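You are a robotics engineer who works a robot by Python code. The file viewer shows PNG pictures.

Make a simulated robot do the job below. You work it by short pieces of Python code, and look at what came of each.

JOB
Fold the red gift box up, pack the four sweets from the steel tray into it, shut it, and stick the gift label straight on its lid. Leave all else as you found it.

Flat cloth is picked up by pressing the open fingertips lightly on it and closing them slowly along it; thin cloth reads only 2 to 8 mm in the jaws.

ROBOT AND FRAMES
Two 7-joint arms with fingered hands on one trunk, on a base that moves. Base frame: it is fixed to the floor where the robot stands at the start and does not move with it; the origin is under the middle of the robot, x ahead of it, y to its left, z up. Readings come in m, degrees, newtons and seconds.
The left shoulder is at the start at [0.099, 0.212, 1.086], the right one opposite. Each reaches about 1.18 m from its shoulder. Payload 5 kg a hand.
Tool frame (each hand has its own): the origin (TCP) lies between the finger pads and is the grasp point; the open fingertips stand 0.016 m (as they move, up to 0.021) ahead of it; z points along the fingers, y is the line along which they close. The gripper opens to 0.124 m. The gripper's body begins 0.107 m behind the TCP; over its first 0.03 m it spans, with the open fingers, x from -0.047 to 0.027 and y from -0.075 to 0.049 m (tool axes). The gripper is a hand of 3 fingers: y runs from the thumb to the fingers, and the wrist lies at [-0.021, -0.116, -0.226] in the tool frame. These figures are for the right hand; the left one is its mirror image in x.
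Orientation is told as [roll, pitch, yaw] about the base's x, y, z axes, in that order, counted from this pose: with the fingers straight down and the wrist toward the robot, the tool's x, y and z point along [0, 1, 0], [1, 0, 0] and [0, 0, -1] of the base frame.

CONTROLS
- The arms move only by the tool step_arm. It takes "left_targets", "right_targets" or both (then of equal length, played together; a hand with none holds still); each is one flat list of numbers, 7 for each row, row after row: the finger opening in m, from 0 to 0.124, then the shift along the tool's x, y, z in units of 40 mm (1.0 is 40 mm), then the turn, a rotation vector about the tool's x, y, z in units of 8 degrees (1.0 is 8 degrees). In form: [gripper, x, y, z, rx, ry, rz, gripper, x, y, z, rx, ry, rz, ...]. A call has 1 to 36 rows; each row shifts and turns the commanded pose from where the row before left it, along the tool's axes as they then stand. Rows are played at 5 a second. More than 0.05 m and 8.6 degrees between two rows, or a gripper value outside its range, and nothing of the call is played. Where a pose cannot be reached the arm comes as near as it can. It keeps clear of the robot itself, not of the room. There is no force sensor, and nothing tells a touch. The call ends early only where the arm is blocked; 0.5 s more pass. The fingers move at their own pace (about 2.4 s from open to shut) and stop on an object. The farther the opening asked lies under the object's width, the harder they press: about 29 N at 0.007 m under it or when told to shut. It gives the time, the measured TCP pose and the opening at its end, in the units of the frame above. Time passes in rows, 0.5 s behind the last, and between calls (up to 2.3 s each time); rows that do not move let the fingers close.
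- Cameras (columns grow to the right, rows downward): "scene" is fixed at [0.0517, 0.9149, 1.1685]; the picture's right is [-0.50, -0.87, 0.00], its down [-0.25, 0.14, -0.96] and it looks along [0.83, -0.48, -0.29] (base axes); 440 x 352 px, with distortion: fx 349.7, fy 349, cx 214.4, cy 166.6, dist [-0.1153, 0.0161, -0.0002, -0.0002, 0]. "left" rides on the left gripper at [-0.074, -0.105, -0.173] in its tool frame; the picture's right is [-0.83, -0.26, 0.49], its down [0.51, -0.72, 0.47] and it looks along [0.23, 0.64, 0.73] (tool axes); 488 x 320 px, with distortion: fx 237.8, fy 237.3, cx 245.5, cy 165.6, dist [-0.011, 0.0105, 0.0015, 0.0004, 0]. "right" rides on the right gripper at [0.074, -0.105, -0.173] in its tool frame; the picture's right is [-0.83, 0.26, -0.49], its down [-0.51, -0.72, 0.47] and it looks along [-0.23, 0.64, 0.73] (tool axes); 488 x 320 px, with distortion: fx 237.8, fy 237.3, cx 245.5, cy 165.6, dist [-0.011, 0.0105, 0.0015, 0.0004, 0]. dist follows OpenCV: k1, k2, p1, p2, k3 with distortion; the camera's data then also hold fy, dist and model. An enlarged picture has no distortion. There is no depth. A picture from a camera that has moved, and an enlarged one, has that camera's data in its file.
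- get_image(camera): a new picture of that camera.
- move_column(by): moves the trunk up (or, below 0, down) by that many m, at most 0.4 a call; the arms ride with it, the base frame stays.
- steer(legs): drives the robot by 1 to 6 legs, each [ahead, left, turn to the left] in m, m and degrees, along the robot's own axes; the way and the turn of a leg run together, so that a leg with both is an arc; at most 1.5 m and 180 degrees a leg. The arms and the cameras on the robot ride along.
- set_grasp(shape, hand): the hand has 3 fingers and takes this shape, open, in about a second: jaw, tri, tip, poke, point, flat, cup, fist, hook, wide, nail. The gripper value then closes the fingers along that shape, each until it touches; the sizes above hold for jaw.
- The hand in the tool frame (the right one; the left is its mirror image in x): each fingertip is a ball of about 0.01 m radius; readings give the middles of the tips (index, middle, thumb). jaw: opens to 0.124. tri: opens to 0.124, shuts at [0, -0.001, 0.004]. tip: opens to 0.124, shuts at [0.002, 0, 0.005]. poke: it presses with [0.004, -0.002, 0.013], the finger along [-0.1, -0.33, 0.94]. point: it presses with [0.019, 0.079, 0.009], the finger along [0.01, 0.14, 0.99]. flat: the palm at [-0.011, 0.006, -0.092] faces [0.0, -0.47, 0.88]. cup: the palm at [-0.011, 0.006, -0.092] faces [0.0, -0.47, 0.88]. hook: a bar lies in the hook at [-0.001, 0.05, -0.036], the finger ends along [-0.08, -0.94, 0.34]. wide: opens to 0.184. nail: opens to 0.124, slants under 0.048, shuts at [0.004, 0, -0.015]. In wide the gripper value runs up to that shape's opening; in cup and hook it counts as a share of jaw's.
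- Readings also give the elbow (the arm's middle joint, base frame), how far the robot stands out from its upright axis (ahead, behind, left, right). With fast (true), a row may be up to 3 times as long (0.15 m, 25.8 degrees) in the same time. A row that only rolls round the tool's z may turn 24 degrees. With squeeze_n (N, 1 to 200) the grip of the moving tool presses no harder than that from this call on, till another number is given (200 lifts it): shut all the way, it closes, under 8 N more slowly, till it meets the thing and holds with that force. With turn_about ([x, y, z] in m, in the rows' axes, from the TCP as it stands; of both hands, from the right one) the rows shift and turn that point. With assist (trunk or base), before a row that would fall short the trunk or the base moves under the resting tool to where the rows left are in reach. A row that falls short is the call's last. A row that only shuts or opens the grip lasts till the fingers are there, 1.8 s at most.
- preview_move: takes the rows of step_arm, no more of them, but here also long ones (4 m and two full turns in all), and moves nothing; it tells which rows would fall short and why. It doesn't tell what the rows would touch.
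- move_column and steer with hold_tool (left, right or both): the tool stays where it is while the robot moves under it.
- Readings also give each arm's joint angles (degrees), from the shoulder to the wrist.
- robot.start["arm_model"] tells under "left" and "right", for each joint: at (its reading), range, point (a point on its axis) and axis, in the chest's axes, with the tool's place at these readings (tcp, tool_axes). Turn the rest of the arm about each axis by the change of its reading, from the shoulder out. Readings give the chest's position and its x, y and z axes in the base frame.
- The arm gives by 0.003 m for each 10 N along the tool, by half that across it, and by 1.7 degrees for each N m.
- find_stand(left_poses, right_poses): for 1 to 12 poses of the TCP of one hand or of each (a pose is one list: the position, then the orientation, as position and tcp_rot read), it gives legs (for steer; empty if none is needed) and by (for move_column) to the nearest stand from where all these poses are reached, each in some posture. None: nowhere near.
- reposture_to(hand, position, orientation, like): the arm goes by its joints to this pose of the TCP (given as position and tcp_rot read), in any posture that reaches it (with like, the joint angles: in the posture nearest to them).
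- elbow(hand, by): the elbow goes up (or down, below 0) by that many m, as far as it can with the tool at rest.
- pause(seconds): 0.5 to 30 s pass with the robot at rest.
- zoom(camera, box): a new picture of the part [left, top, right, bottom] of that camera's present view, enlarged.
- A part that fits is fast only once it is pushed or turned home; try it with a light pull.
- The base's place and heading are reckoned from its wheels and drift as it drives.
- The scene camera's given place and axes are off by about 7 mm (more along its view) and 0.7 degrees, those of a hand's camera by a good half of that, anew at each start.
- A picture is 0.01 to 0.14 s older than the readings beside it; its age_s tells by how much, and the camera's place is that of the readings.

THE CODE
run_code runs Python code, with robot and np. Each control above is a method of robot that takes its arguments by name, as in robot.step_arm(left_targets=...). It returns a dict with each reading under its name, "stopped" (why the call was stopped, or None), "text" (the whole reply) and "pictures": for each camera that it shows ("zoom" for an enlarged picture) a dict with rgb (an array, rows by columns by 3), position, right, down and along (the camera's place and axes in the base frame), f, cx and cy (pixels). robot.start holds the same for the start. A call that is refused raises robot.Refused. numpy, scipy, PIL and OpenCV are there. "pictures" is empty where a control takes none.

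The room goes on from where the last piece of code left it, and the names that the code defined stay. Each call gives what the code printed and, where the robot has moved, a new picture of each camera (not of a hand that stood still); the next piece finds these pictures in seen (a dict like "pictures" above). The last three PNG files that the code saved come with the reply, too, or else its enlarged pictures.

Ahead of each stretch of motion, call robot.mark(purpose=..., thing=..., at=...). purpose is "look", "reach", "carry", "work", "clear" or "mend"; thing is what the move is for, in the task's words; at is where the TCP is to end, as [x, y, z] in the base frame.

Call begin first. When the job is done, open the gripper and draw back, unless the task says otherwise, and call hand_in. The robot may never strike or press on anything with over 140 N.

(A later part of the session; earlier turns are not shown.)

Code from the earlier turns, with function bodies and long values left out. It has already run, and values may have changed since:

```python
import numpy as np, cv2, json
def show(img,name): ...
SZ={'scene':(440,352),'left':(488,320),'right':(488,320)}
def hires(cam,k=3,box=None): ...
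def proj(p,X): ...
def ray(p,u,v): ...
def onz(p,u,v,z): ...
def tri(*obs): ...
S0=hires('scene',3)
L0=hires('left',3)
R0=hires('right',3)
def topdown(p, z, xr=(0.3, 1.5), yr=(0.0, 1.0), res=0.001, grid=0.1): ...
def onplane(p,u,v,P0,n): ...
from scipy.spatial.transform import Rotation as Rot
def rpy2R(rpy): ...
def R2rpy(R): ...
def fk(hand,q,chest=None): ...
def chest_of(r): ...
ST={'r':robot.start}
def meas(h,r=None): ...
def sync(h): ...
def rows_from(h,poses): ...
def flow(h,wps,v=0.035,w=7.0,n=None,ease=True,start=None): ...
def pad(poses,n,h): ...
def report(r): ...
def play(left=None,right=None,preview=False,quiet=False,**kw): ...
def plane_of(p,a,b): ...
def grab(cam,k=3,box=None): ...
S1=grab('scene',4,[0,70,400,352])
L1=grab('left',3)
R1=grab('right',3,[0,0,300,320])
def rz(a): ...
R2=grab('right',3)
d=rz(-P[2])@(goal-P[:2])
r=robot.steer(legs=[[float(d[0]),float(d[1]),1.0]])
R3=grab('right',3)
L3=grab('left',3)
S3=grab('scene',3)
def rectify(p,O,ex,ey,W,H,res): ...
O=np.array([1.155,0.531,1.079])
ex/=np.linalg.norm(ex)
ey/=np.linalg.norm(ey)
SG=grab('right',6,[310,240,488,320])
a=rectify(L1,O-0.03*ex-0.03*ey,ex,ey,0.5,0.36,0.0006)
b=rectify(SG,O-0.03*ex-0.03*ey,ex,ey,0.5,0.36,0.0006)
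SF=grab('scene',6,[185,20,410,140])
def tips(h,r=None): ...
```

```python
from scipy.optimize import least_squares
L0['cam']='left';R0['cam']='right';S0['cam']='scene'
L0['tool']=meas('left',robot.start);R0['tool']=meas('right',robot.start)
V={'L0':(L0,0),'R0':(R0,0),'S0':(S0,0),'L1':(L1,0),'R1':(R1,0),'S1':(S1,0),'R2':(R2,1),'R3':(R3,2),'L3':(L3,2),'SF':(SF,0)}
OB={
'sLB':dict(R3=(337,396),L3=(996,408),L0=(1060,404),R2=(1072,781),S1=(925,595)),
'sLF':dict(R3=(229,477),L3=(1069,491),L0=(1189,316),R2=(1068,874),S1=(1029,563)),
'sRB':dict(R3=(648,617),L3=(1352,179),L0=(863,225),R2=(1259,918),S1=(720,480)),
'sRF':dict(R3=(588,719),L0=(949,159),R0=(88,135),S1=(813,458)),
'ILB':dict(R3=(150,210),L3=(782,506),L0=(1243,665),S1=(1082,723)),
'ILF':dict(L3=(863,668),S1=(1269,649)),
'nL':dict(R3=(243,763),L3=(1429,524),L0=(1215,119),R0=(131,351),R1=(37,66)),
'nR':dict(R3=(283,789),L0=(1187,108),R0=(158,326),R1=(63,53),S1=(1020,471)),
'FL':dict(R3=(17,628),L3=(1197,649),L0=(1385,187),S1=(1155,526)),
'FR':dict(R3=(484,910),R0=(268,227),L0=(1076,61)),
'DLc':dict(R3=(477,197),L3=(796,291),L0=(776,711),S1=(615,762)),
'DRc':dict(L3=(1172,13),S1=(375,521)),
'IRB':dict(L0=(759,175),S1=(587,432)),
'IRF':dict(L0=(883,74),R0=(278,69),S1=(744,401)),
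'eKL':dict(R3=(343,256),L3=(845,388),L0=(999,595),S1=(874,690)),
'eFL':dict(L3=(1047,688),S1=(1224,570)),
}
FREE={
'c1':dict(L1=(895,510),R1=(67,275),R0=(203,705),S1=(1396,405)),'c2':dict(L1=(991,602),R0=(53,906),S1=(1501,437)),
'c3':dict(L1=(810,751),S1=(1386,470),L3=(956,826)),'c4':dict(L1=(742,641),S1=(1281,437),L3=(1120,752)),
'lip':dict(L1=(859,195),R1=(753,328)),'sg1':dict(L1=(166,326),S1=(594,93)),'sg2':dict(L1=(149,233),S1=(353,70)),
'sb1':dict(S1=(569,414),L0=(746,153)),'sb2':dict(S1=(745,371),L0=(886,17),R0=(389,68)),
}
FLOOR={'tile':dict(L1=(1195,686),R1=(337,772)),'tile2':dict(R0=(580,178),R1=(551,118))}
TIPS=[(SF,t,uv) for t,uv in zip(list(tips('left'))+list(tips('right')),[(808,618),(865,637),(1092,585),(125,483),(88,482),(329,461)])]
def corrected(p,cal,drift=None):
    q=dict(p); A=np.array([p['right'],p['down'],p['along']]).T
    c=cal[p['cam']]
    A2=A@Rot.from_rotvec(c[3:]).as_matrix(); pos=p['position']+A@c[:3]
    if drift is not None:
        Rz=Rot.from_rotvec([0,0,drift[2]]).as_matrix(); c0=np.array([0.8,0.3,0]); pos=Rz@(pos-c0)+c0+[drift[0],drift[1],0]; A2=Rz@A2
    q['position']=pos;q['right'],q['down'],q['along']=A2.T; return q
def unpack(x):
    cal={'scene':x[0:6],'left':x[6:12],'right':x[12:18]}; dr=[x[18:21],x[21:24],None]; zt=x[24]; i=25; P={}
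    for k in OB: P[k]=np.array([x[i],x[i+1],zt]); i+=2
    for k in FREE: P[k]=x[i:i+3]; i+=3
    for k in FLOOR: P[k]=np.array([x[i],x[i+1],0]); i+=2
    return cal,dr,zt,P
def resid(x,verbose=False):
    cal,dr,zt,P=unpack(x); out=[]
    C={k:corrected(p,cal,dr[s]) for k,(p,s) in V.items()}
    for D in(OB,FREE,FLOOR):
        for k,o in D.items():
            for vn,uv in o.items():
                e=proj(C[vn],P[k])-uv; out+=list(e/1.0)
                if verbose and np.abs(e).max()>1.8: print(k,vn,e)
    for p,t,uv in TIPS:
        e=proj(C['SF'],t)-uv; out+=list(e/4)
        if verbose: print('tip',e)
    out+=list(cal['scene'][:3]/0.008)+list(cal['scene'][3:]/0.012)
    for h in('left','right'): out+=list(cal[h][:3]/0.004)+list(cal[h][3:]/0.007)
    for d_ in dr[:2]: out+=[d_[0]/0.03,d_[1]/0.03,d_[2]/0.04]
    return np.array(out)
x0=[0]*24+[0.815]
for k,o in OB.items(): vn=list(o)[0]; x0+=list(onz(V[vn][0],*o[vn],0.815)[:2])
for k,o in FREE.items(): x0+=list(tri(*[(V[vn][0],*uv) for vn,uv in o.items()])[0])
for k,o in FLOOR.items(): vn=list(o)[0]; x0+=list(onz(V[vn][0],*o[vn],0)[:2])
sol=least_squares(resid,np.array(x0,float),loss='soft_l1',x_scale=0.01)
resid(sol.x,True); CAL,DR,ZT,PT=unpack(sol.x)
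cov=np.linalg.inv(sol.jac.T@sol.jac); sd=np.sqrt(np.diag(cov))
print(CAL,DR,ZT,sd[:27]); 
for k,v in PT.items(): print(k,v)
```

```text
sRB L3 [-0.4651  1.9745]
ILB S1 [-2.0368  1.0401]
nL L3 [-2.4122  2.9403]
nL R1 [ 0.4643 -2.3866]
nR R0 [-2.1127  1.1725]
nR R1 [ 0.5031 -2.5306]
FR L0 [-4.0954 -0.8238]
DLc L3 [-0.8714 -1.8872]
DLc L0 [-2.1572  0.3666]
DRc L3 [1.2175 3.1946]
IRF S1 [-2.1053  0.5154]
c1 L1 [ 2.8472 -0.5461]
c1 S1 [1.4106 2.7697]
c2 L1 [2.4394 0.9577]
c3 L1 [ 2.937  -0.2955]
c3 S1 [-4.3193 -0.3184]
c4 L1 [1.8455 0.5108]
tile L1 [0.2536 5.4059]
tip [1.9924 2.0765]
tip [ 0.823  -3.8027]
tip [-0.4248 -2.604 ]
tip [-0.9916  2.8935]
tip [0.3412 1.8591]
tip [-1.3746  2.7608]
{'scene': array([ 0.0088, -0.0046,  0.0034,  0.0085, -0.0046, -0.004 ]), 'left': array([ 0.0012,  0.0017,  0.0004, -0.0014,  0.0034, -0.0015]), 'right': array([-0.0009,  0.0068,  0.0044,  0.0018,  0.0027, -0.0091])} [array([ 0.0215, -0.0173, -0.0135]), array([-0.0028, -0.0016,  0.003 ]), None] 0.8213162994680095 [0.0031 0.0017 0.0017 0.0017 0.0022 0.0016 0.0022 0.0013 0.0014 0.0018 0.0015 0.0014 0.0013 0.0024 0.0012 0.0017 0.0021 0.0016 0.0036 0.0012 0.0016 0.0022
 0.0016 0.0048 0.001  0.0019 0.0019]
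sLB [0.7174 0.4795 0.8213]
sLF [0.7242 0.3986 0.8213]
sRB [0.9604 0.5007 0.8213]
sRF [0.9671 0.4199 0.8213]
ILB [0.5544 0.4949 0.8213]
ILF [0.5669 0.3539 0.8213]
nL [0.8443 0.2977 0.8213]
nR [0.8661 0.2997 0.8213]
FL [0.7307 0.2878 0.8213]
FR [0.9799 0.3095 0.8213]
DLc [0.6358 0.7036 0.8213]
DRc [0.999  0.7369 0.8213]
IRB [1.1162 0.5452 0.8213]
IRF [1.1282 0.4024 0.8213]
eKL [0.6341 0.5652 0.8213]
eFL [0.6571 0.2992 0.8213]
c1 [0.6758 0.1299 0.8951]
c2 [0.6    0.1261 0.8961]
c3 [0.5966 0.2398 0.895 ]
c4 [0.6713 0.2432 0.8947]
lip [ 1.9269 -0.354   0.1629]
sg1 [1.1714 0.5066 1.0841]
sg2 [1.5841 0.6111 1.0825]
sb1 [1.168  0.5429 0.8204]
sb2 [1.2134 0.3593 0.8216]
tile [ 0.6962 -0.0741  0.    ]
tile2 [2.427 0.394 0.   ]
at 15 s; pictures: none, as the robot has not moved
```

```python
HV=[k for k in V if V[k][0]['cam']!='scene']; NX=len(sol.x)
def nudged(q,e):
    q=dict(q); A=np.array([q['right'],q['down'],q['along']]).T; q['position']=q['position']+e[:3]
    q['right'],q['down'],q['along']=(A@Rot.from_rotvec(e[3:]).as_matrix()).T; return q
def views2(x):
    cal,dr,zt,P=unpack(x); C={k:corrected(p,cal,dr[s]) for k,(p,s) in V.items()}
    for i,k in enumerate(HV): C[k]=nudged(C[k],x[NX+6*i:NX+6*i+6])
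    return C
def resid2(x,verbose=False):
    cal,dr,zt,P=unpack(x); out=[]; C=views2(x)
    for D in(OB,FREE,FLOOR):
        for k,o in D.items():
            for vn,uv in o.items():
                e=proj(C[vn],P[k])-uv; out+=list(e/1.0)
                if verbose and np.abs(e).max()>1.8: print(k,vn,e)
    for p,t,uv in TIPS:
        e=proj(C['SF'],t)-uv; out+=list(e/3)
        if verbose: print('tip',e)
    out+=list(cal['scene'][:3]/0.008)+list(cal['scene'][3:]/0.012)
    for h in('left','right'): out+=list(cal[h][:3]/0.003)+list(cal[h][3:]/0.006)
    for d_ in dr[:2]: out+=[d_[0]/0.03,d_[1]/0.03,d_[2]/0.04]
    for i in range(len(HV)): e=x[NX+6*i:NX+6*i+6]; out+=list(e[:3]/0.001)+list(e[3:]/0.003)
    return np.array(out)
sol2=least_squares(resid2,np.r_[sol.x,np.zeros(6*len(HV))],x_scale=0.01)
resid2(sol2.x,True); CAL,DR,ZT,PT=unpack(sol2.x); CV=views2(sol2.x)
print(CAL,DR,ZT); print({k:sol2.x[NX+6*i:NX+6*i+6] for i,k in enumerate(HV)})
c=(PT['sLB']+PT['sLF']+PT['sRB']+PT['sRF'])/4; uu=PT['sRB']+PT['sRF']-PT['sLB']-PT['sLF']; ang=np.degrees(np.arctan2(uu[1],uu[0])); print(c,ang)
BOX={'c':np.array([c[0],c[1],ZT-0.003]),'a':ang}
def Rb(): return Rot.from_euler('z',BOX['a'],degrees=True).as_matrix()
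def W(u,v=None,w=None):
    q=np.array(u,float) if v is None else np.array([u,v,w],float); return BOX['c']+q@Rb().T
def Bx(p): return (np.array(p)-BOX['c'])@Rb()
for k,v in PT.items(): print(k,Bx(v))
def boxmap(p,w=0.003,ur=(-0.32,0.32),vr=(-0.18,0.42),res=0.0005,grid=0.05):
    im=rectify(p,W(ur[0],vr[1],w),Rb()[:,0],-Rb()[:,1],ur[1]-ur[0],vr[1]-vr[0],res)
    for g in np.arange(np.ceil(ur[0]/grid)*grid,ur[1],grid):
        cc=int(round((g-ur[0])/res)); 
        if cc<im.shape[1]: im[::6,cc]=(0,255,255); cv2.putText(im,'%.2f'%g,(cc+2,12),0,0.4,(0,255,255),1)
    for g in np.arange(np.ceil(vr[0]/grid)*grid,vr[1],grid):
        rr=int(round((vr[1]-g)/res))
        if rr<im.shape[0]: im[rr,::6]=(0,255,255); cv2.putText(im,'%.2f'%g,(2,rr-2),0,0.4,(0,255,255),1)
    return im
show(boxmap(CV['R3']),'a.png'); show(boxmap(CV['S1']),'b.png')
```

```text
FL S1 [2.0704 1.032 ]
FR R3 [-1.926   0.3078]
FR L0 [-3.2317 -0.6054]
DLc L3 [-0.822  -1.8438]
IRF S1 [-1.8427  0.4653]
c1 L1 [-0.342  -1.8452]
c3 S1 [-2.7612 -0.645 ]
tip [1.4561 1.8029]
tip [ 0.1411 -4.1361]
tip [-2.0835 -2.7238]
tip [-0.3165  3.0569]
tip [1.0345 2.0273]
tip [-1.3902  2.9884]
{'scene': array([ 0.0044, -0.0055,  0.006 ,  0.0086, -0.0016, -0.0033]), 'left': array([-0.0003, -0.0008,  0.0004, -0.0033,  0.0015,  0.0027]), 'right': array([-0.0014,  0.0034,  0.0045,  0.0005,  0.0031, -0.0079])} [array([ 0.0169, -0.0161, -0.0115]), array([-0.003 , -0.0005,  0.0044]), None] 0.8221487537408838
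{'L0': array([ 0.    ,  0.0005,  0.0009,  0.0017,  0.0007, -0.0001]), 'R0': array([ 0.0001,  0.0002, -0.0005, -0.001 ,  0.001 , -0.0012]), 'L1': array([-0.0002, -0.0006, -0.0007, -0.0022,  0.0018, -0.0011]), 'R1': array([ 0.0001, -0.    ,  0.0005, -0.0004,  0.0008,  0.0002]), 'R2': array([-0.    , -0.    , -0.    ,  0.0002, -0.0003,  0.0003]), 'R3': array([ 0.0004, -0.0001, -0.0006,  0.0013, -0.0007, -0.0012]), 'L3': array([-0.0001,  0.0002, -0.0002, -0.0003, -0.0022,  0.0019])}
[0.8398 0.4514 0.8221] 4.958268017617867
sLB [-0.1217  0.0406  0.003 ]
sLF [-0.122  -0.0406  0.003 ]
sRB [0.1219 0.0404 0.003 ]
sRF [ 0.1218 -0.0404  0.003 ]
ILB [-0.283   0.0703  0.003 ]
ILF [-0.2831 -0.0707  0.003 ]
nL [-0.0111 -0.1515  0.003 ]
nR [ 0.011  -0.1515  0.003 ]
FL [-0.1252 -0.1515  0.003 ]
FR [ 0.1247 -0.1518  0.003 ]
DLc [-0.1836  0.2713  0.003 ]
DRc [0.1806 0.2721 0.003 ]
IRB [0.2817 0.0712 0.003 ]
IRF [ 0.28  -0.072  0.003]
eKL [-0.1972  0.1335  0.003 ]
eFL [-0.1978 -0.1334  0.003 ]
c1 [-0.1932 -0.3039  0.0775]
c2 [-0.2692 -0.3011  0.0773]
c3 [-0.2635 -0.1876  0.0769]
c4 [-0.1884 -0.1907  0.0759]
lip [ 1.043  -0.9035 -0.6834]
sg1 [0.3322 0.0281 0.2651]
sg2 [0.75   0.0965 0.2632]
sb1 [0.3336 0.0641 0.0019]
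sb2 [ 0.361  -0.122   0.0034]
tile [-0.1902 -0.5097 -0.8191]
tile2 [ 1.573  -0.1929 -0.8191]
at 15 s; pictures: a.png, b.png
```

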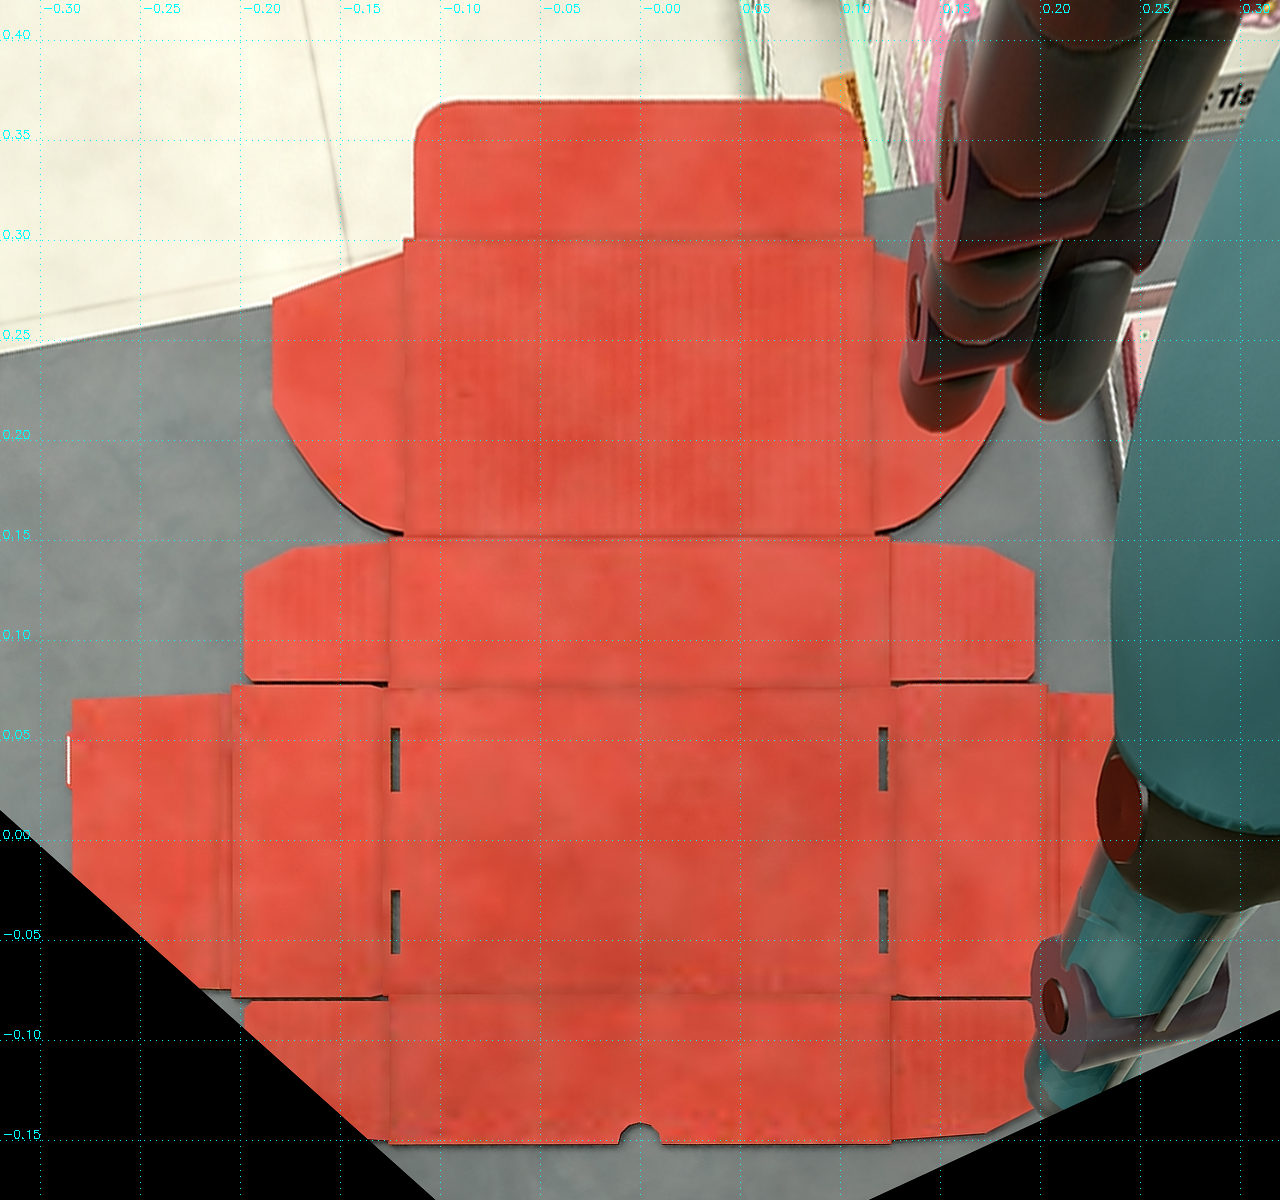

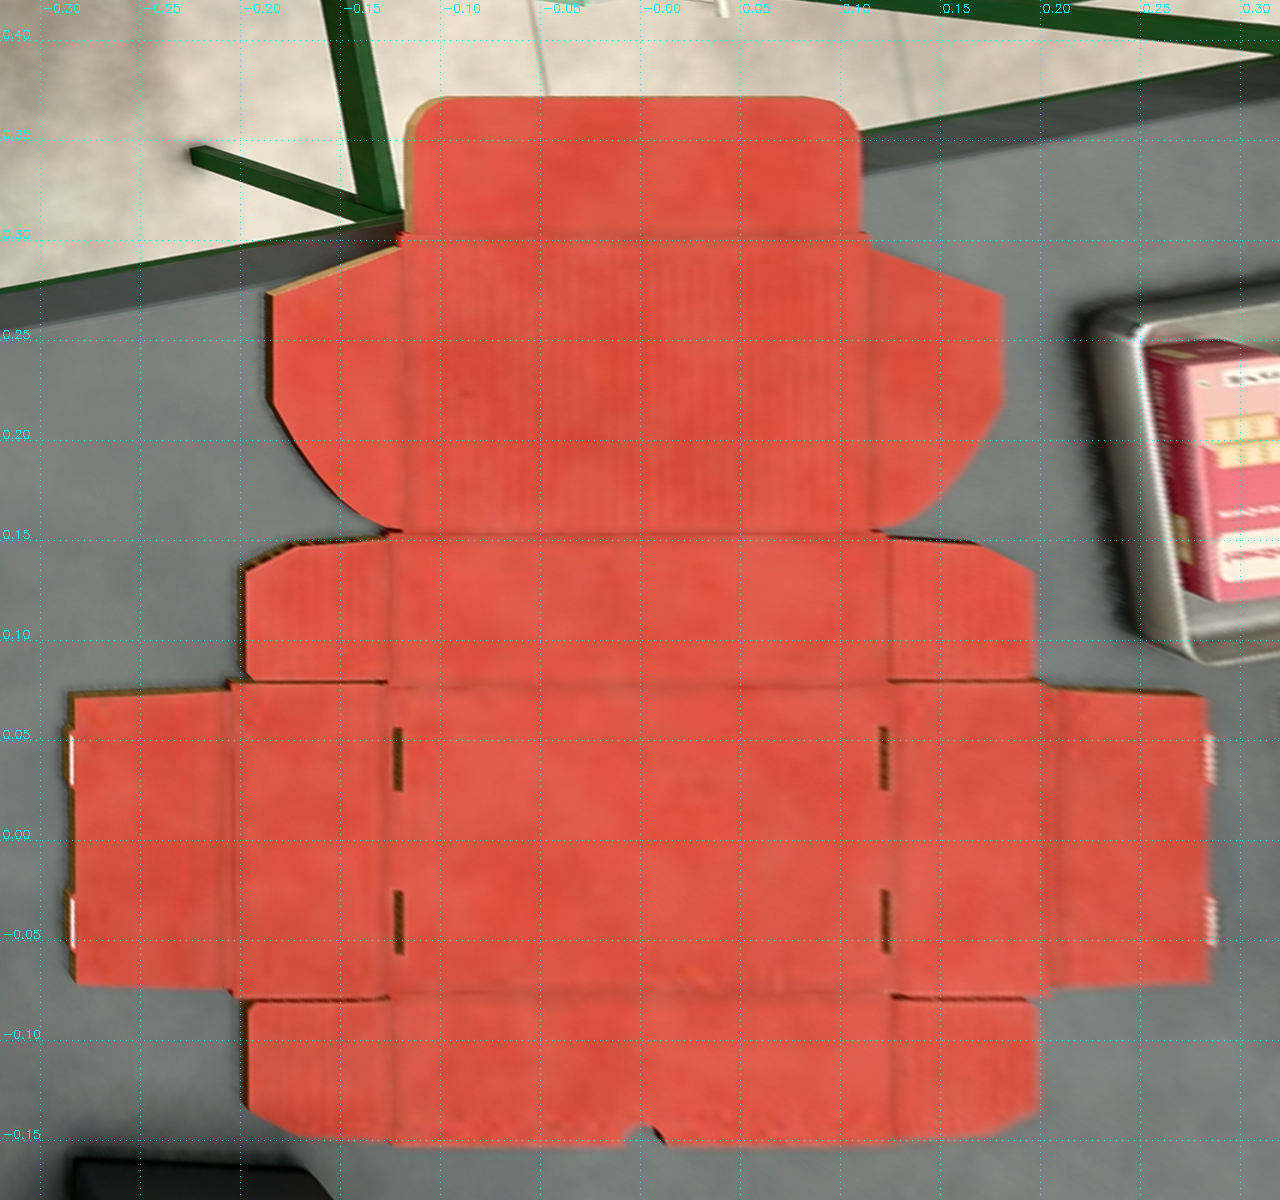

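```python
robot.mark(purpose='reach',thing='red gift box',at=list(map(float,meas('right')[0])))
r=robot.move_column(by=0.17,hold_tool='both'); ST['r']=r; print(r['text'])
r=robot.set_grasp(shape='nail',hand='right'); ST['r']=r; print(r['text'])
for h in('left','right'): sync(h)
```

```text
time: 17.7
left_position: [0.5848, 0.2773, 1.0582]
left_tcp_rot: [-0.1, 0.4, 92.0]
left_width: 0.1238
left_shape: jaw
left_fingertips: [[-0.0084, 0.0707, 0.0039], [0.0162, 0.0713, 0.0048], [-0.0004, -0.0726, 0.0014]]
left_joint angles: [-5.9, 121.0, 29.7, 140.9, 63.1, -50.0, 76.1]
left_elbow: [0.2682, -0.1139, 1.4578]
right_position: [0.9533, 0.3639, 1.0784]
right_tcp_rot: [0.0, 0.1, 102.1]
right_width: 0.1234
right_shape: jaw
right_fingertips: [[0.009, 0.0715, 0.0035], [-0.0166, 0.0712, 0.0045], [-0.0005, -0.0721, 0.0025]]
right_joint angles: [116.6, 60.2, -81.4, 140.7, 60.7, -88.9, 79.4]
right_elbow: [1.4384, 0.2393, 1.2582]
trunk travel left (down, up): [-0.445, 0.118]
robot x, y, heading: [0.9145, -0.2146, 102.1]
stands out: [0.654, 0.26, 0.704, 0.688]
chest position: [0.9036, -0.1658, 1.2601]
chest axes: [[-0.1862, 0.8775, -0.4421], [-0.9782, -0.2075, 0.0], [-0.0917, 0.4324, 0.897]]
time: 18.6
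left_position: [0.5841, 0.2775, 1.0601]
left_tcp_rot: [-0.1, 0.4, 92.0]
left_width: 0.1238
left_shape: jaw
left_fingertips: [[-0.0084, 0.0707, 0.0039], [0.0162, 0.0713, 0.0048], [-0.0004, -0.0726, 0.0014]]
left_joint angles: [-5.8, 121.0, 29.7, 140.9, 63.1, -50.1, 76.0]
left_elbow: [0.2682, -0.1139, 1.4578]
right_position: [0.9536, 0.3634, 1.0791]
right_tcp_rot: [0.0, 0.0, 102.1]
right_width: 0.1167
right_shape: nail
right_fingertips: [[0.0005, 0.0713, 0.004], [-0.0134, -0.003, -0.0493], [-0.0005, -0.0721, 0.0025]]
right_joint angles: [116.7, 60.2, -81.4, 140.7, 60.7, -88.9, 79.4]
right_elbow: [1.4384, 0.2393, 1.2582]
trunk travel left (down, up): [-0.445, 0.118]
robot x, y, heading: [0.9145, -0.2146, 102.1]
stands out: [0.65, 0.26, 0.704, 0.688]
chest position: [0.9036, -0.1657, 1.26]
chest axes: [[-0.1862, 0.8774, -0.4421], [-0.9782, -0.2075, 0.0], [-0.0918, 0.4325, 0.8969]]
at 19 s; pictures: scene, right
```

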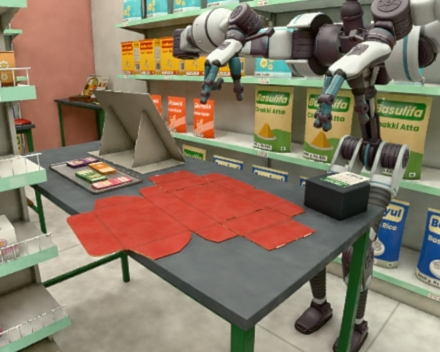

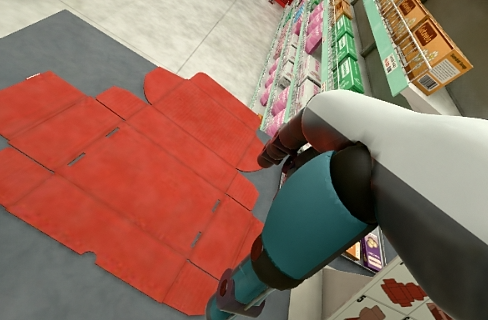

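```python
RB0=np.array([[-1,0,0],[0,1,0],[0,0,-1.]]).T
def ori(yaw=0,pitch=0,roll=0):
    return Rb()@Rot.from_euler('z',yaw,degrees=True).as_matrix()@Rot.from_euler('y',roll,degrees=True).as_matrix()@Rot.from_euler('x',pitch,degrees=True).as_matrix()@RB0
def cam(p):
    return corrected(p,CAL,DR[0] if p['cam']=='scene' else None)
def look(c,k=3,box=None): return cam(grab(c,k,box))
Lp=flow('left',[(W(-0.06,0.025,0.05),ori(-65),0.04)]); Rp=flow('right',[(W(0.05,-0.15,0.05),ori(0,10),0.035)],n=len(Lp))
play(Lp,Rp,preview=True)
print(Bx(meas('left')[0]),Bx(meas('right')[0]),Bx(ST['r']['chest position']))
```

```text
11 rows; right hand would fall short: row 4, 5, 6, 7, 8, 10 (row 4: joint 4 at its end (1 is at the shoulder); short by 0.012 m and 1.0 degrees; another posture of the arm reaches the last pose; with assist the robot looks for a place from which the rows are in reach)
left fingertips at the last pose, as now bent (base frame): [[0.845, 0.499, 0.865], [0.834, 0.521, 0.864], [0.717, 0.435, 0.867]]
right fingertips at the last pose, as now bent (base frame): [[0.897, 0.377, 0.879], [0.917, 0.294, 0.924], [0.909, 0.235, 0.855]]
[-0.2697 -0.1512  0.241 ] [ 0.1058 -0.0976  0.26  ] [ 0.0103 -0.6204  0.4409]
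at 21 s; pictures: scene
```

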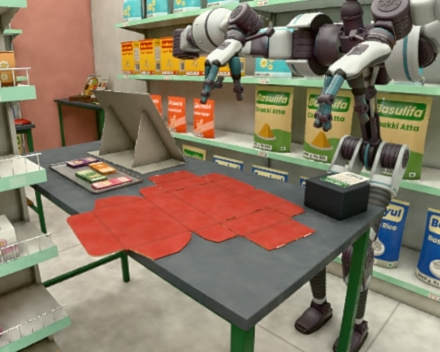

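```python
ch=chest_of(ST['r'])
for q4 in(2,20,130,138,141,144):
    q=list(ST['r']['right_joint angles']); q[3]=q4; _,_,pts,_=fk('right',q,ch); print(q4,np.linalg.norm(pts[5]-pts[1]))
def wrist(h,p,R): return p+R@np.array([-0.021 if h=='right' else 0.021,-0.116,-0.226])
def shoulder(h):
    c,C=chest_of(ST['r']); return c+C@np.array([0.02,0.2117 if h=='left' else -0.2117,0])
def dsh(h,poses): return np.round([np.linalg.norm(wrist(h,p[0],p[1])-shoulder(h)) for p in poses],3)
print(Bx(shoulder('left')),Bx(shoulder('right')))
print(dsh('right',Rp),dsh('left',Lp))
Rp=flow('right',[(W(0.06,-0.10,0.13),ori(-3,5),0.07),(W(0.03,-0.135,0.035),ori(-8,15),0.035)],n=len(Lp)); print(dsh('right',Rp))
play(Lp,Rp,preview=True)
```

```text
2 0.9210875238818701
20 0.9184861611884877
130 0.4551173877006473
138 0.39822596884530487
141 0.3763971305296654
144 0.35432497498548005
[-0.202  -0.6284  0.432 ] [ 0.2182 -0.5767  0.432 ]
[0.373 0.363 0.355 0.349 0.345 0.343 0.343 0.345 0.349 0.355 0.359] [0.386 0.405 0.425 0.449 0.474 0.501 0.53  0.561 0.593 0.626 0.643]
[0.377 0.373 0.372 0.372 0.374 0.377 0.38  0.38  0.382 0.387 0.391]
11 rows; every row is in reach
left fingertips at the last pose, as now bent (base frame): [[0.845, 0.499, 0.865], [0.834, 0.521, 0.864], [0.717, 0.435, 0.867]]
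right fingertips at the last pose, as now bent (base frame): [[0.885, 0.389, 0.87], [0.893, 0.301, 0.908], [0.878, 0.25, 0.834]]
at 23 s; pictures: scene
```

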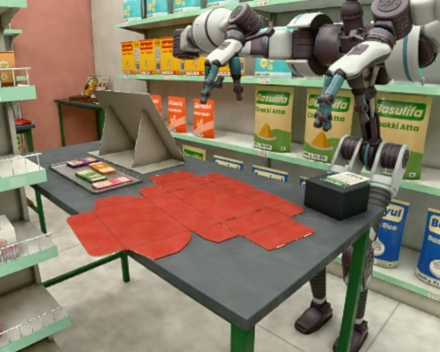

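```python
robot.mark(purpose='reach',thing='red gift box front wall',at=list(map(float,W(0.03,-0.135,0.035))))
Lp=flow('left',[(W(-0.06,0.025,0.035),ori(-65),0.04)],n=len(Rp))
r=play(Lp,Rp)
for h in('left','right'): print(h,r[h+'_fingertips'],Bx(tips(h)))
def around(c,X,half=40,k=6):
    W_,H_=SZ[c]; p=robot.get_image(camera=c)['pictures'][c]; p['cam']=c; uv=proj(cam(p),X)
    hw=half; hh=half*H_/W_
    l=np.clip(uv[0]-hw,0,W_-2*hw); t=np.clip(uv[1]-hh,0,H_-2*hh)
    return look(c,k,[int(l),int(t),int(l+2*hw),int(t+2*hh)])
def mark_pts(p,Xs,col=(0,255,0),rad=None):
    im=p['rgb'].copy()
    for X in Xs:
        uv=proj(p,X); d=(np.array(X)-p['position'])@p['along']
        cv2.circle(im,(int(round(uv[0])),int(round(uv[1]))),2,col,-1)
        if rad: cv2.circle(im,(int(round(uv[0])),int(round(uv[1]))),int(rad*p['f']/d),col,1)
    return im
A=around('scene',W(0,-0.07,0.08),80); B=look('left',3); C=look('right',3)
T=np.vstack([tips('left'),tips('right')])
show(mark_pts(A,T),'a.png'); show(mark_pts(B,T),'b.png'); show(mark_pts(C,T),'c.png')
```

```text
t=25.4 stopped: None
  left [0.7791 0.4713 0.8551] rot [0.0, -0.3, 29.8] w 0.0398 err mm [1.3 0.1 1. ] deg 0.3 elbow [0.3723, 0.1671, 1.2794] q [-57.2, 146.8, 59.9, 100.1, 100.5, -26.2, -14.2]
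  right [0.8805 0.3198 0.856 ] rot [0.0, -15.2, 87.1] w 0.0366 err mm [-0.8  0.3  1.9] deg 0.2 elbow [1.3067, 0.302, 1.0971] q [94.2, 39.9, -103.4, 139.3, 10.5, -108.6, 111.2]
left [[-0.0078, 0.028, 0.0051], [0.0154, 0.0284, 0.0035], [-0.0003, -0.0283, 0.0033]] [[-0.03    0.0297  0.031 ]
 [-0.0394  0.0509  0.0326]
 [-0.0842  0.0129  0.0325]]
right [[0.0046, 0.027, -0.0149], [-0.0126, -0.0039, -0.0578], [0.0031, -0.0285, -0.0163]] [[ 0.0277 -0.1121  0.0583]
 [ 0.0391 -0.1551  0.0916]
 [ 0.0218 -0.1657  0.0451]]
at 25 s; pictures: scene, right, left, a.png, b.png, c.png
```

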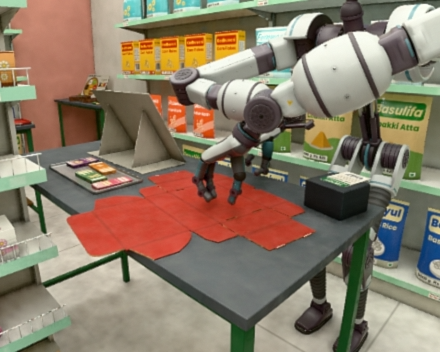

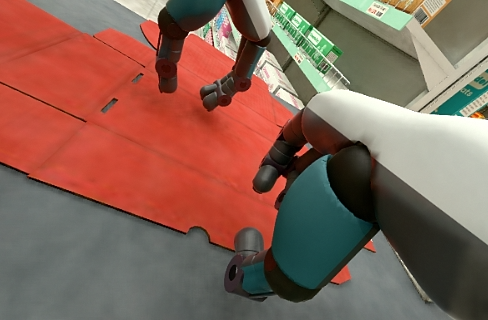

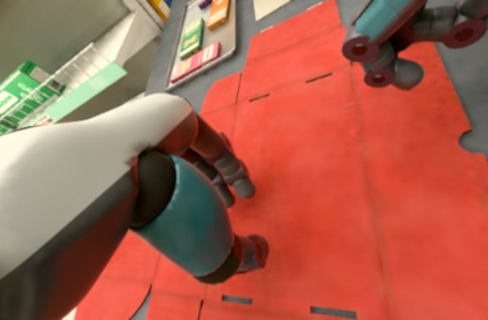

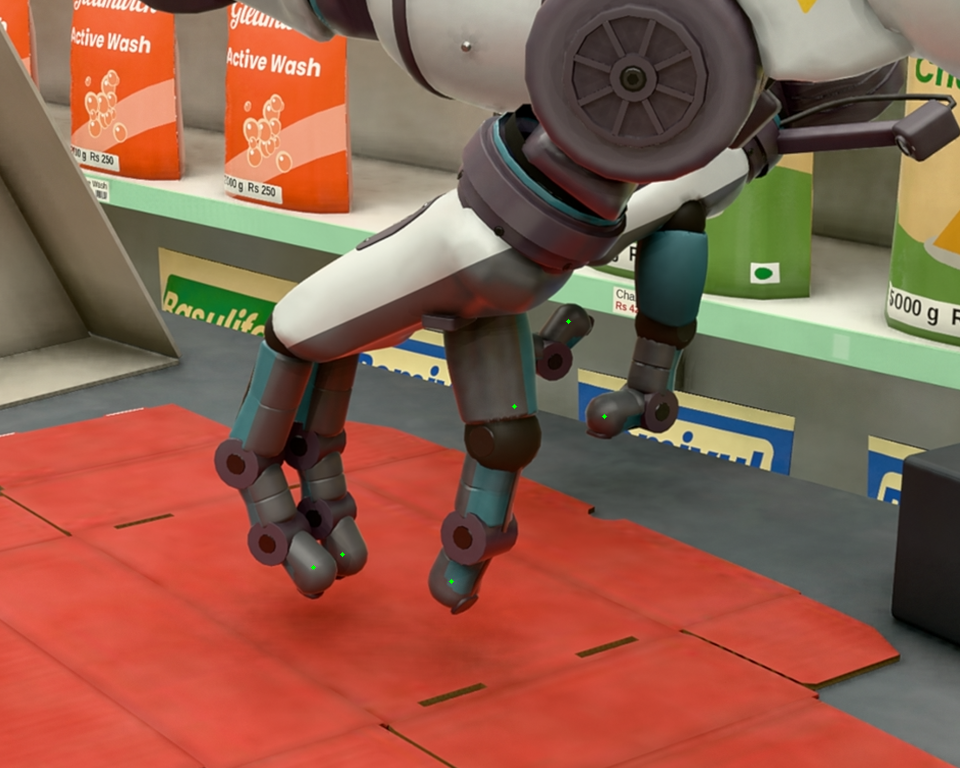

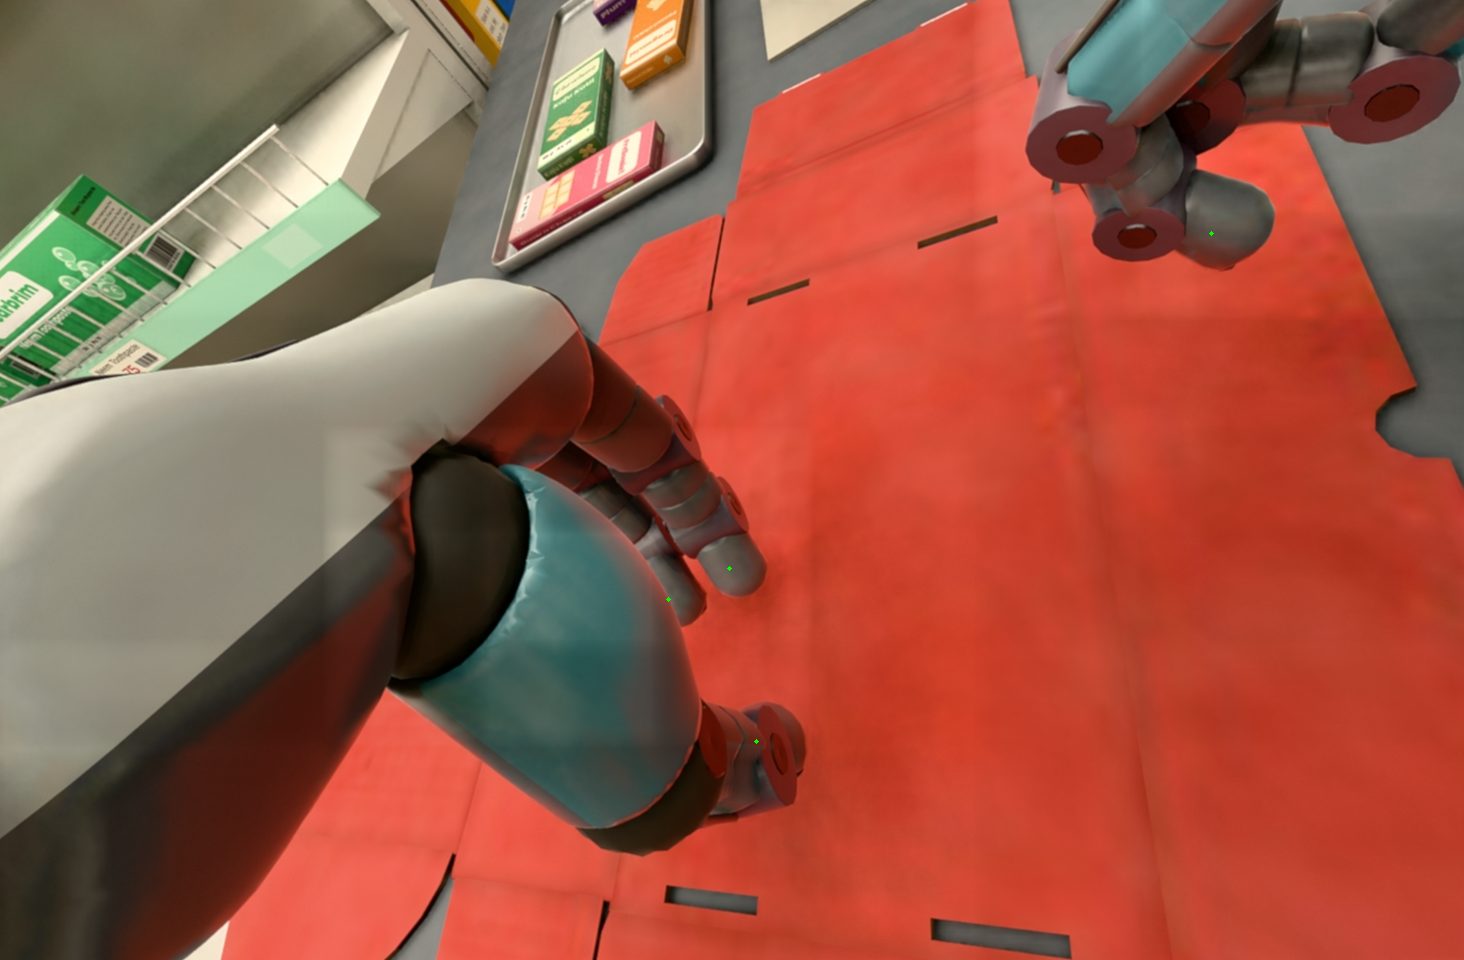

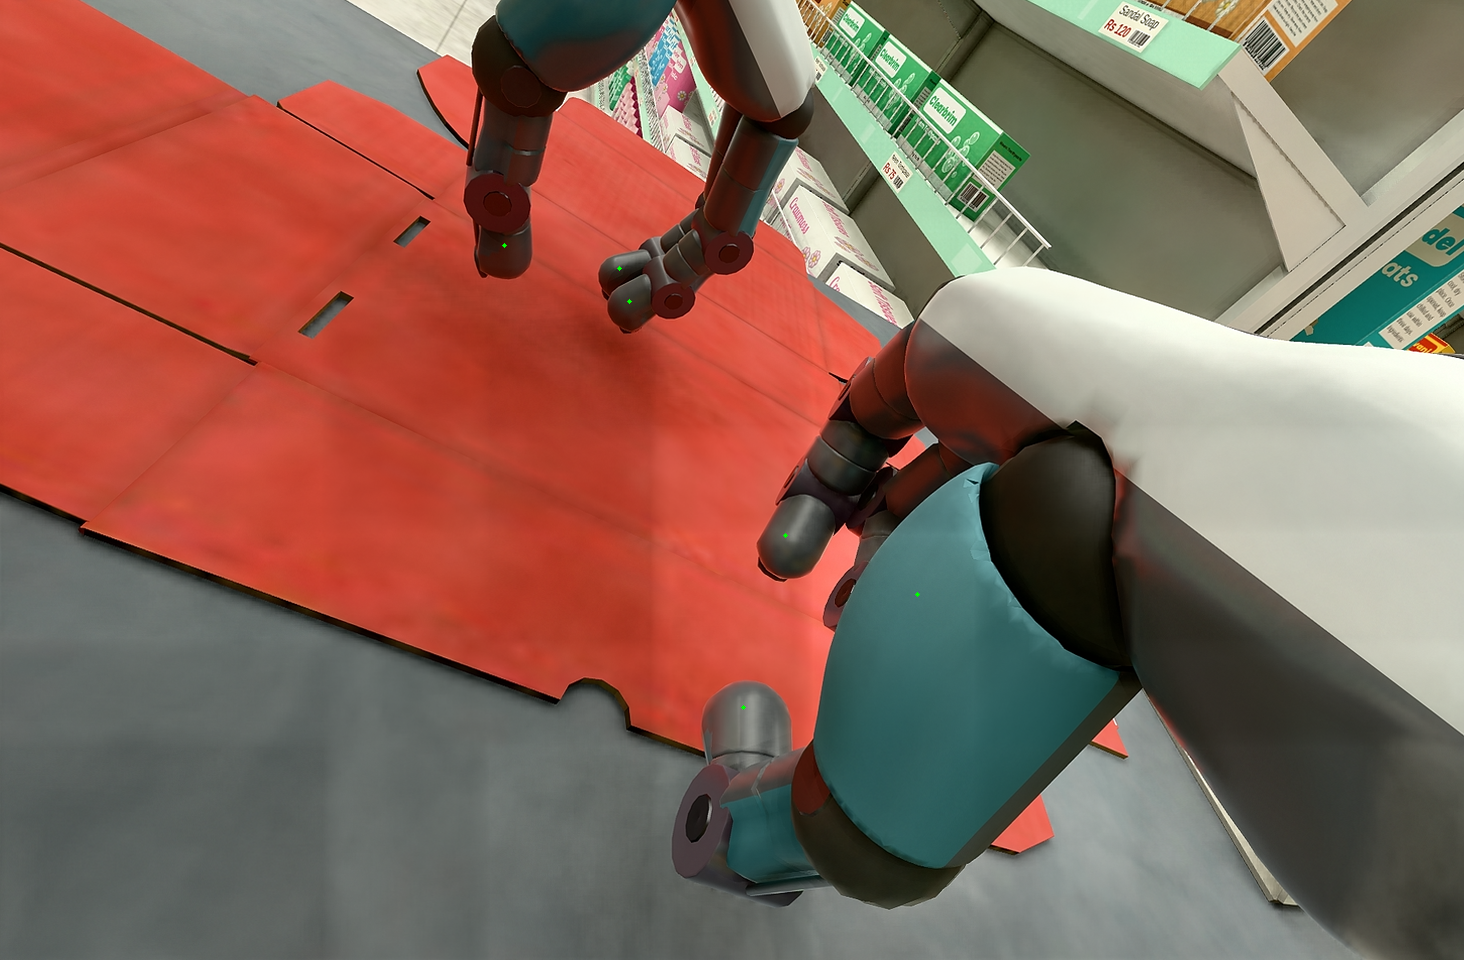

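```python
def raw(p):
    # undo correction
    q=dict(p); c=CAL[p['cam']]
    A2=np.array([p['right'],p['down'],p['along']]).T; A=A2@Rot.from_rotvec(c[3:]).as_matrix().T
    q['position']=p['position']-A@c[:3]; q['right'],q['down'],q['along']=A.T; return q
V['R4']=(raw(C),2); V['L4']=(raw(B),2)
SA=dict(A); 
for k in('position','right','down','along'): SA[k]=SF[k]
V['S4']=(SA,0)
for k,uv in dict(sLB=(412,231),sLF=(326,314),nL=(558,697),nR=(630,726),FL=(80,527),eKL=(331,80)).items(): OB[k]['R4']=uv
for k,uv in dict(sRB=(778,292),sRF=(957,232),sLB=(711,900),sLF=(1000,938),nL=(1451,458),nR=(1416,385),IRB=(755,107)).items(): OB[k]['L4']=uv
OB['FR'].pop('L0')
tl,tr=tips('left'),tips('right')
# (view, owner view, point, uv, sigma)
TP=[('SF','L3' if i<3 else 'R3',t,uv,3) for i,(p,t,uv) in enumerate(TIPS)]
TP+=[('R4','L4',tl[2],(505,252),3),('R4','L4',tl[0],(630,306),3),('R4','L4',tl[1],(619,272),3),('L4','R4',tr[0],(1229,217),4),
 ('S4','L4',tl[1],(312,569),3),('S4','L4',tl[0],(343,553),3),('S4','L4',tl[2],(452,582),3),('S4','R4',tr[2],(605,416),3),('S4','R4',tr[1],(569,321),3),
 ('R4','R4',tr[0],(786,545),3),('R4','R4',tr[2],(745,718),5),('L4','L4',tl[0],(733,564),3)]
HV=[k for k in V if V[k][0]['cam']!='scene']
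def resid3(x,verbose=False):
    cal,dr,zt,P=unpack(x); out=[]; C=views2(x)
    for D in(OB,FREE,FLOOR):
        for k,o in D.items():
            for vn,uv in o.items():
                e=proj(C[vn],P[k])-uv; out+=list(e/1.0)
                if verbose and np.abs(e).max()>1.8: print(k,vn,e)
    for vn,own,t,uv,s in TP:
        i=HV.index(own); e6=x[NX+6*i:NX+6*i+6]; p=V[own][0]; Ax=np.array([p['right'],p['down'],p['along']]).T
        t2=t+e6[:3]+np.cross(Ax@e6[3:],t-p['position'])
        e=proj(C[vn],t2)-uv; out+=list(e/s)
        if verbose: print('tip',vn,own,e)
    out+=list(cal['scene'][:3]/0.008)+list(cal['scene'][3:]/0.012)
    for h in('left','right'): out+=list(cal[h][:3]/0.003)+list(cal[h][3:]/0.006)
    for d_ in dr[:2]: out+=[d_[0]/0.03,d_[1]/0.03,d_[2]/0.04]
    for i in range(len(HV)): e=x[NX+6*i:NX+6*i+6]; out+=list(e[:3]/0.001)+list(e[3:]/0.003)
    return np.array(out)
sol3=least_squares(resid3,np.r_[sol2.x,np.zeros(12)],x_scale=0.01)
resid3(sol3.x,True); CAL,DR,ZT,PT=unpack(sol3.x); CV=views2(sol3.x)
print(CAL,DR,ZT); print({k:sol3.x[NX+6*i:NX+6*i+6] for i,k in enumerate(HV)})
c=(PT['sLB']+PT['sLF']+PT['sRB']+PT['sRF'])/4; uu=PT['sRB']+PT['sRF']-PT['sLB']-PT['sLF']; ang=np.degrees(np.arctan2(uu[1],uu[0])); print(c,ang)
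BOX={'c':np.array([c[0],c[1],ZT-0.003]),'a':ang}
for k,v in PT.items(): print(k,Bx(v))
X,e=tri((CV['S4'],661,411),(CV['R4'],699,819)); p,R=meas('right'); print('thumb joint',Bx(X),(X-p)@R,e)
X,e=tri((CV['S4'],599,438),(CV['R4'],706,735)); print('nail',Bx(X),(X-p)@R,e)
show(cv2.resize(A['rgb'][340:470,560:720],None,fx=6,fy=6,interpolation=cv2.INTER_CUBIC),'a.png')
show(cv2.resize(A['rgb'][480:640,220:540],None,fx=4,fy=4,interpolation=cv2.INTER_CUBIC),'b.png')
```

```text
FL S1 [2.4335 1.2045]
DLc L3 [-0.9071 -1.9513]
IRB S1 [ 0.8467 -1.9522]
c1 L1 [-0.4723 -2.032 ]
c3 S1 [-2.7465 -0.6788]
tip SF L3 [0.6379 1.9268]
tip SF L3 [-0.7931 -4.148 ]
tip SF L3 [-3.091  -2.0134]
tip SF R3 [-0.0266  1.503 ]
tip SF R3 [1.3664 0.469 ]
tip SF R3 [-1.703   1.5042]
tip R4 L4 [ 0.2718 -2.2471]
tip R4 L4 [0.2465 0.1279]
tip R4 L4 [0.7519 0.751 ]
tip L4 R4 [-2.6064  6.2298]
tip S4 L4 [ 1.1699 -0.7175]
tip S4 L4 [-1.1203  1.9196]
tip S4 L4 [-1.2536 -0.2602]
tip S4 R4 [ 0.015  -1.0076]
tip S4 R4 [-0.0953 -0.6418]
tip R4 R4 [ 2.2646 -0.7235]
tip R4 R4 [1.0076 1.0271]
tip L4 L4 [1.3638 3.0202]
{'scene': array([ 0.0031, -0.0052,  0.0063,  0.0089, -0.0029, -0.0037]), 'left': array([-0.002 , -0.0004,  0.0019, -0.0034,  0.0015,  0.0025]), 'right': array([-0.0019,  0.001 ,  0.006 ,  0.001 ,  0.001 , -0.0093])} [array([ 0.0138, -0.0171, -0.0123]), array([-0.0019, -0.0022,  0.0034]), None] 0.8221245118531958
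{'L0': array([ 0.    ,  0.0003,  0.0011,  0.0015,  0.0001, -0.0003]), 'R0': array([-0.0002,  0.0003, -0.0003, -0.0011,  0.001 , -0.0005]), 'L1': array([ 0.0001, -0.0006, -0.0005, -0.0024,  0.0011, -0.0012]), 'R1': array([0.    , 0.    , 0.0005, 0.    , 0.0011, 0.0003]), 'R2': array([-0.    , -0.    ,  0.0001,  0.0002,  0.0003, -0.0001]), 'R3': array([ 0.0006, -0.0002,  0.0004, -0.0001, -0.0002, -0.0017]), 'L3': array([-0.0003,  0.0001, -0.0007,  0.0007, -0.0017,  0.0006]), 'R4': array([ 0.0001, -0.0005, -0.0001, -0.0001, -0.0003, -0.0001]), 'L4': array([-0.0004,  0.0006, -0.0008, -0.0011,  0.001 ,  0.0015])}
[0.8379 0.4526 0.8221] 5.0366101645375405
sLB [-0.1218  0.0406  0.003 ]
sLF [-0.1219 -0.0406  0.003 ]
sRB [0.1219 0.0404 0.003 ]
sRF [ 0.1219 -0.0404  0.003 ]
ILB [-0.2828  0.0704  0.003 ]
ILF [-0.2829 -0.0706  0.003 ]
nL [-0.0112 -0.1513  0.003 ]
nR [ 0.0112 -0.1513  0.003 ]
FL [-0.1255 -0.1514  0.003 ]
FR [ 0.1256 -0.1512  0.003 ]
DLc [-0.1833  0.2712  0.003 ]
DRc [0.1809 0.2718 0.003 ]
IRB [0.2827 0.0703 0.003 ]
IRF [ 0.2798 -0.0722  0.003 ]
eKL [-0.1968  0.1336  0.003 ]
eFL [-0.1978 -0.1332  0.003 ]
c1 [-0.1932 -0.3038  0.0774]
c2 [-0.2692 -0.3009  0.0772]
c3 [-0.2635 -0.1874  0.0769]
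c4 [-0.1885 -0.1905  0.0759]
lip [ 1.0288 -0.899  -0.6735]
sg1 [0.3329 0.0274 0.265 ]
sg2 [0.7514 0.0955 0.2633]
sb1 [0.3343 0.0634 0.0017]
sb2 [ 0.3604 -0.1223  0.0037]
tile [-0.1905 -0.5091 -0.8191]
tile2 [ 1.571  -0.1925 -0.8191]
thumb joint [ 0.0121 -0.1951  0.0448] [ 0.0103 -0.0569 -0.0237] [array([0.3, 0.5]), array([ 1.4, -0.7])]
nail [ 0.0219 -0.1648  0.0322] [ 0.0048 -0.0299 -0.0033] [array([2.8, 3.1]), array([ 7.6, -3.7])]
at 25 s; pictures: a.png, b.png
```

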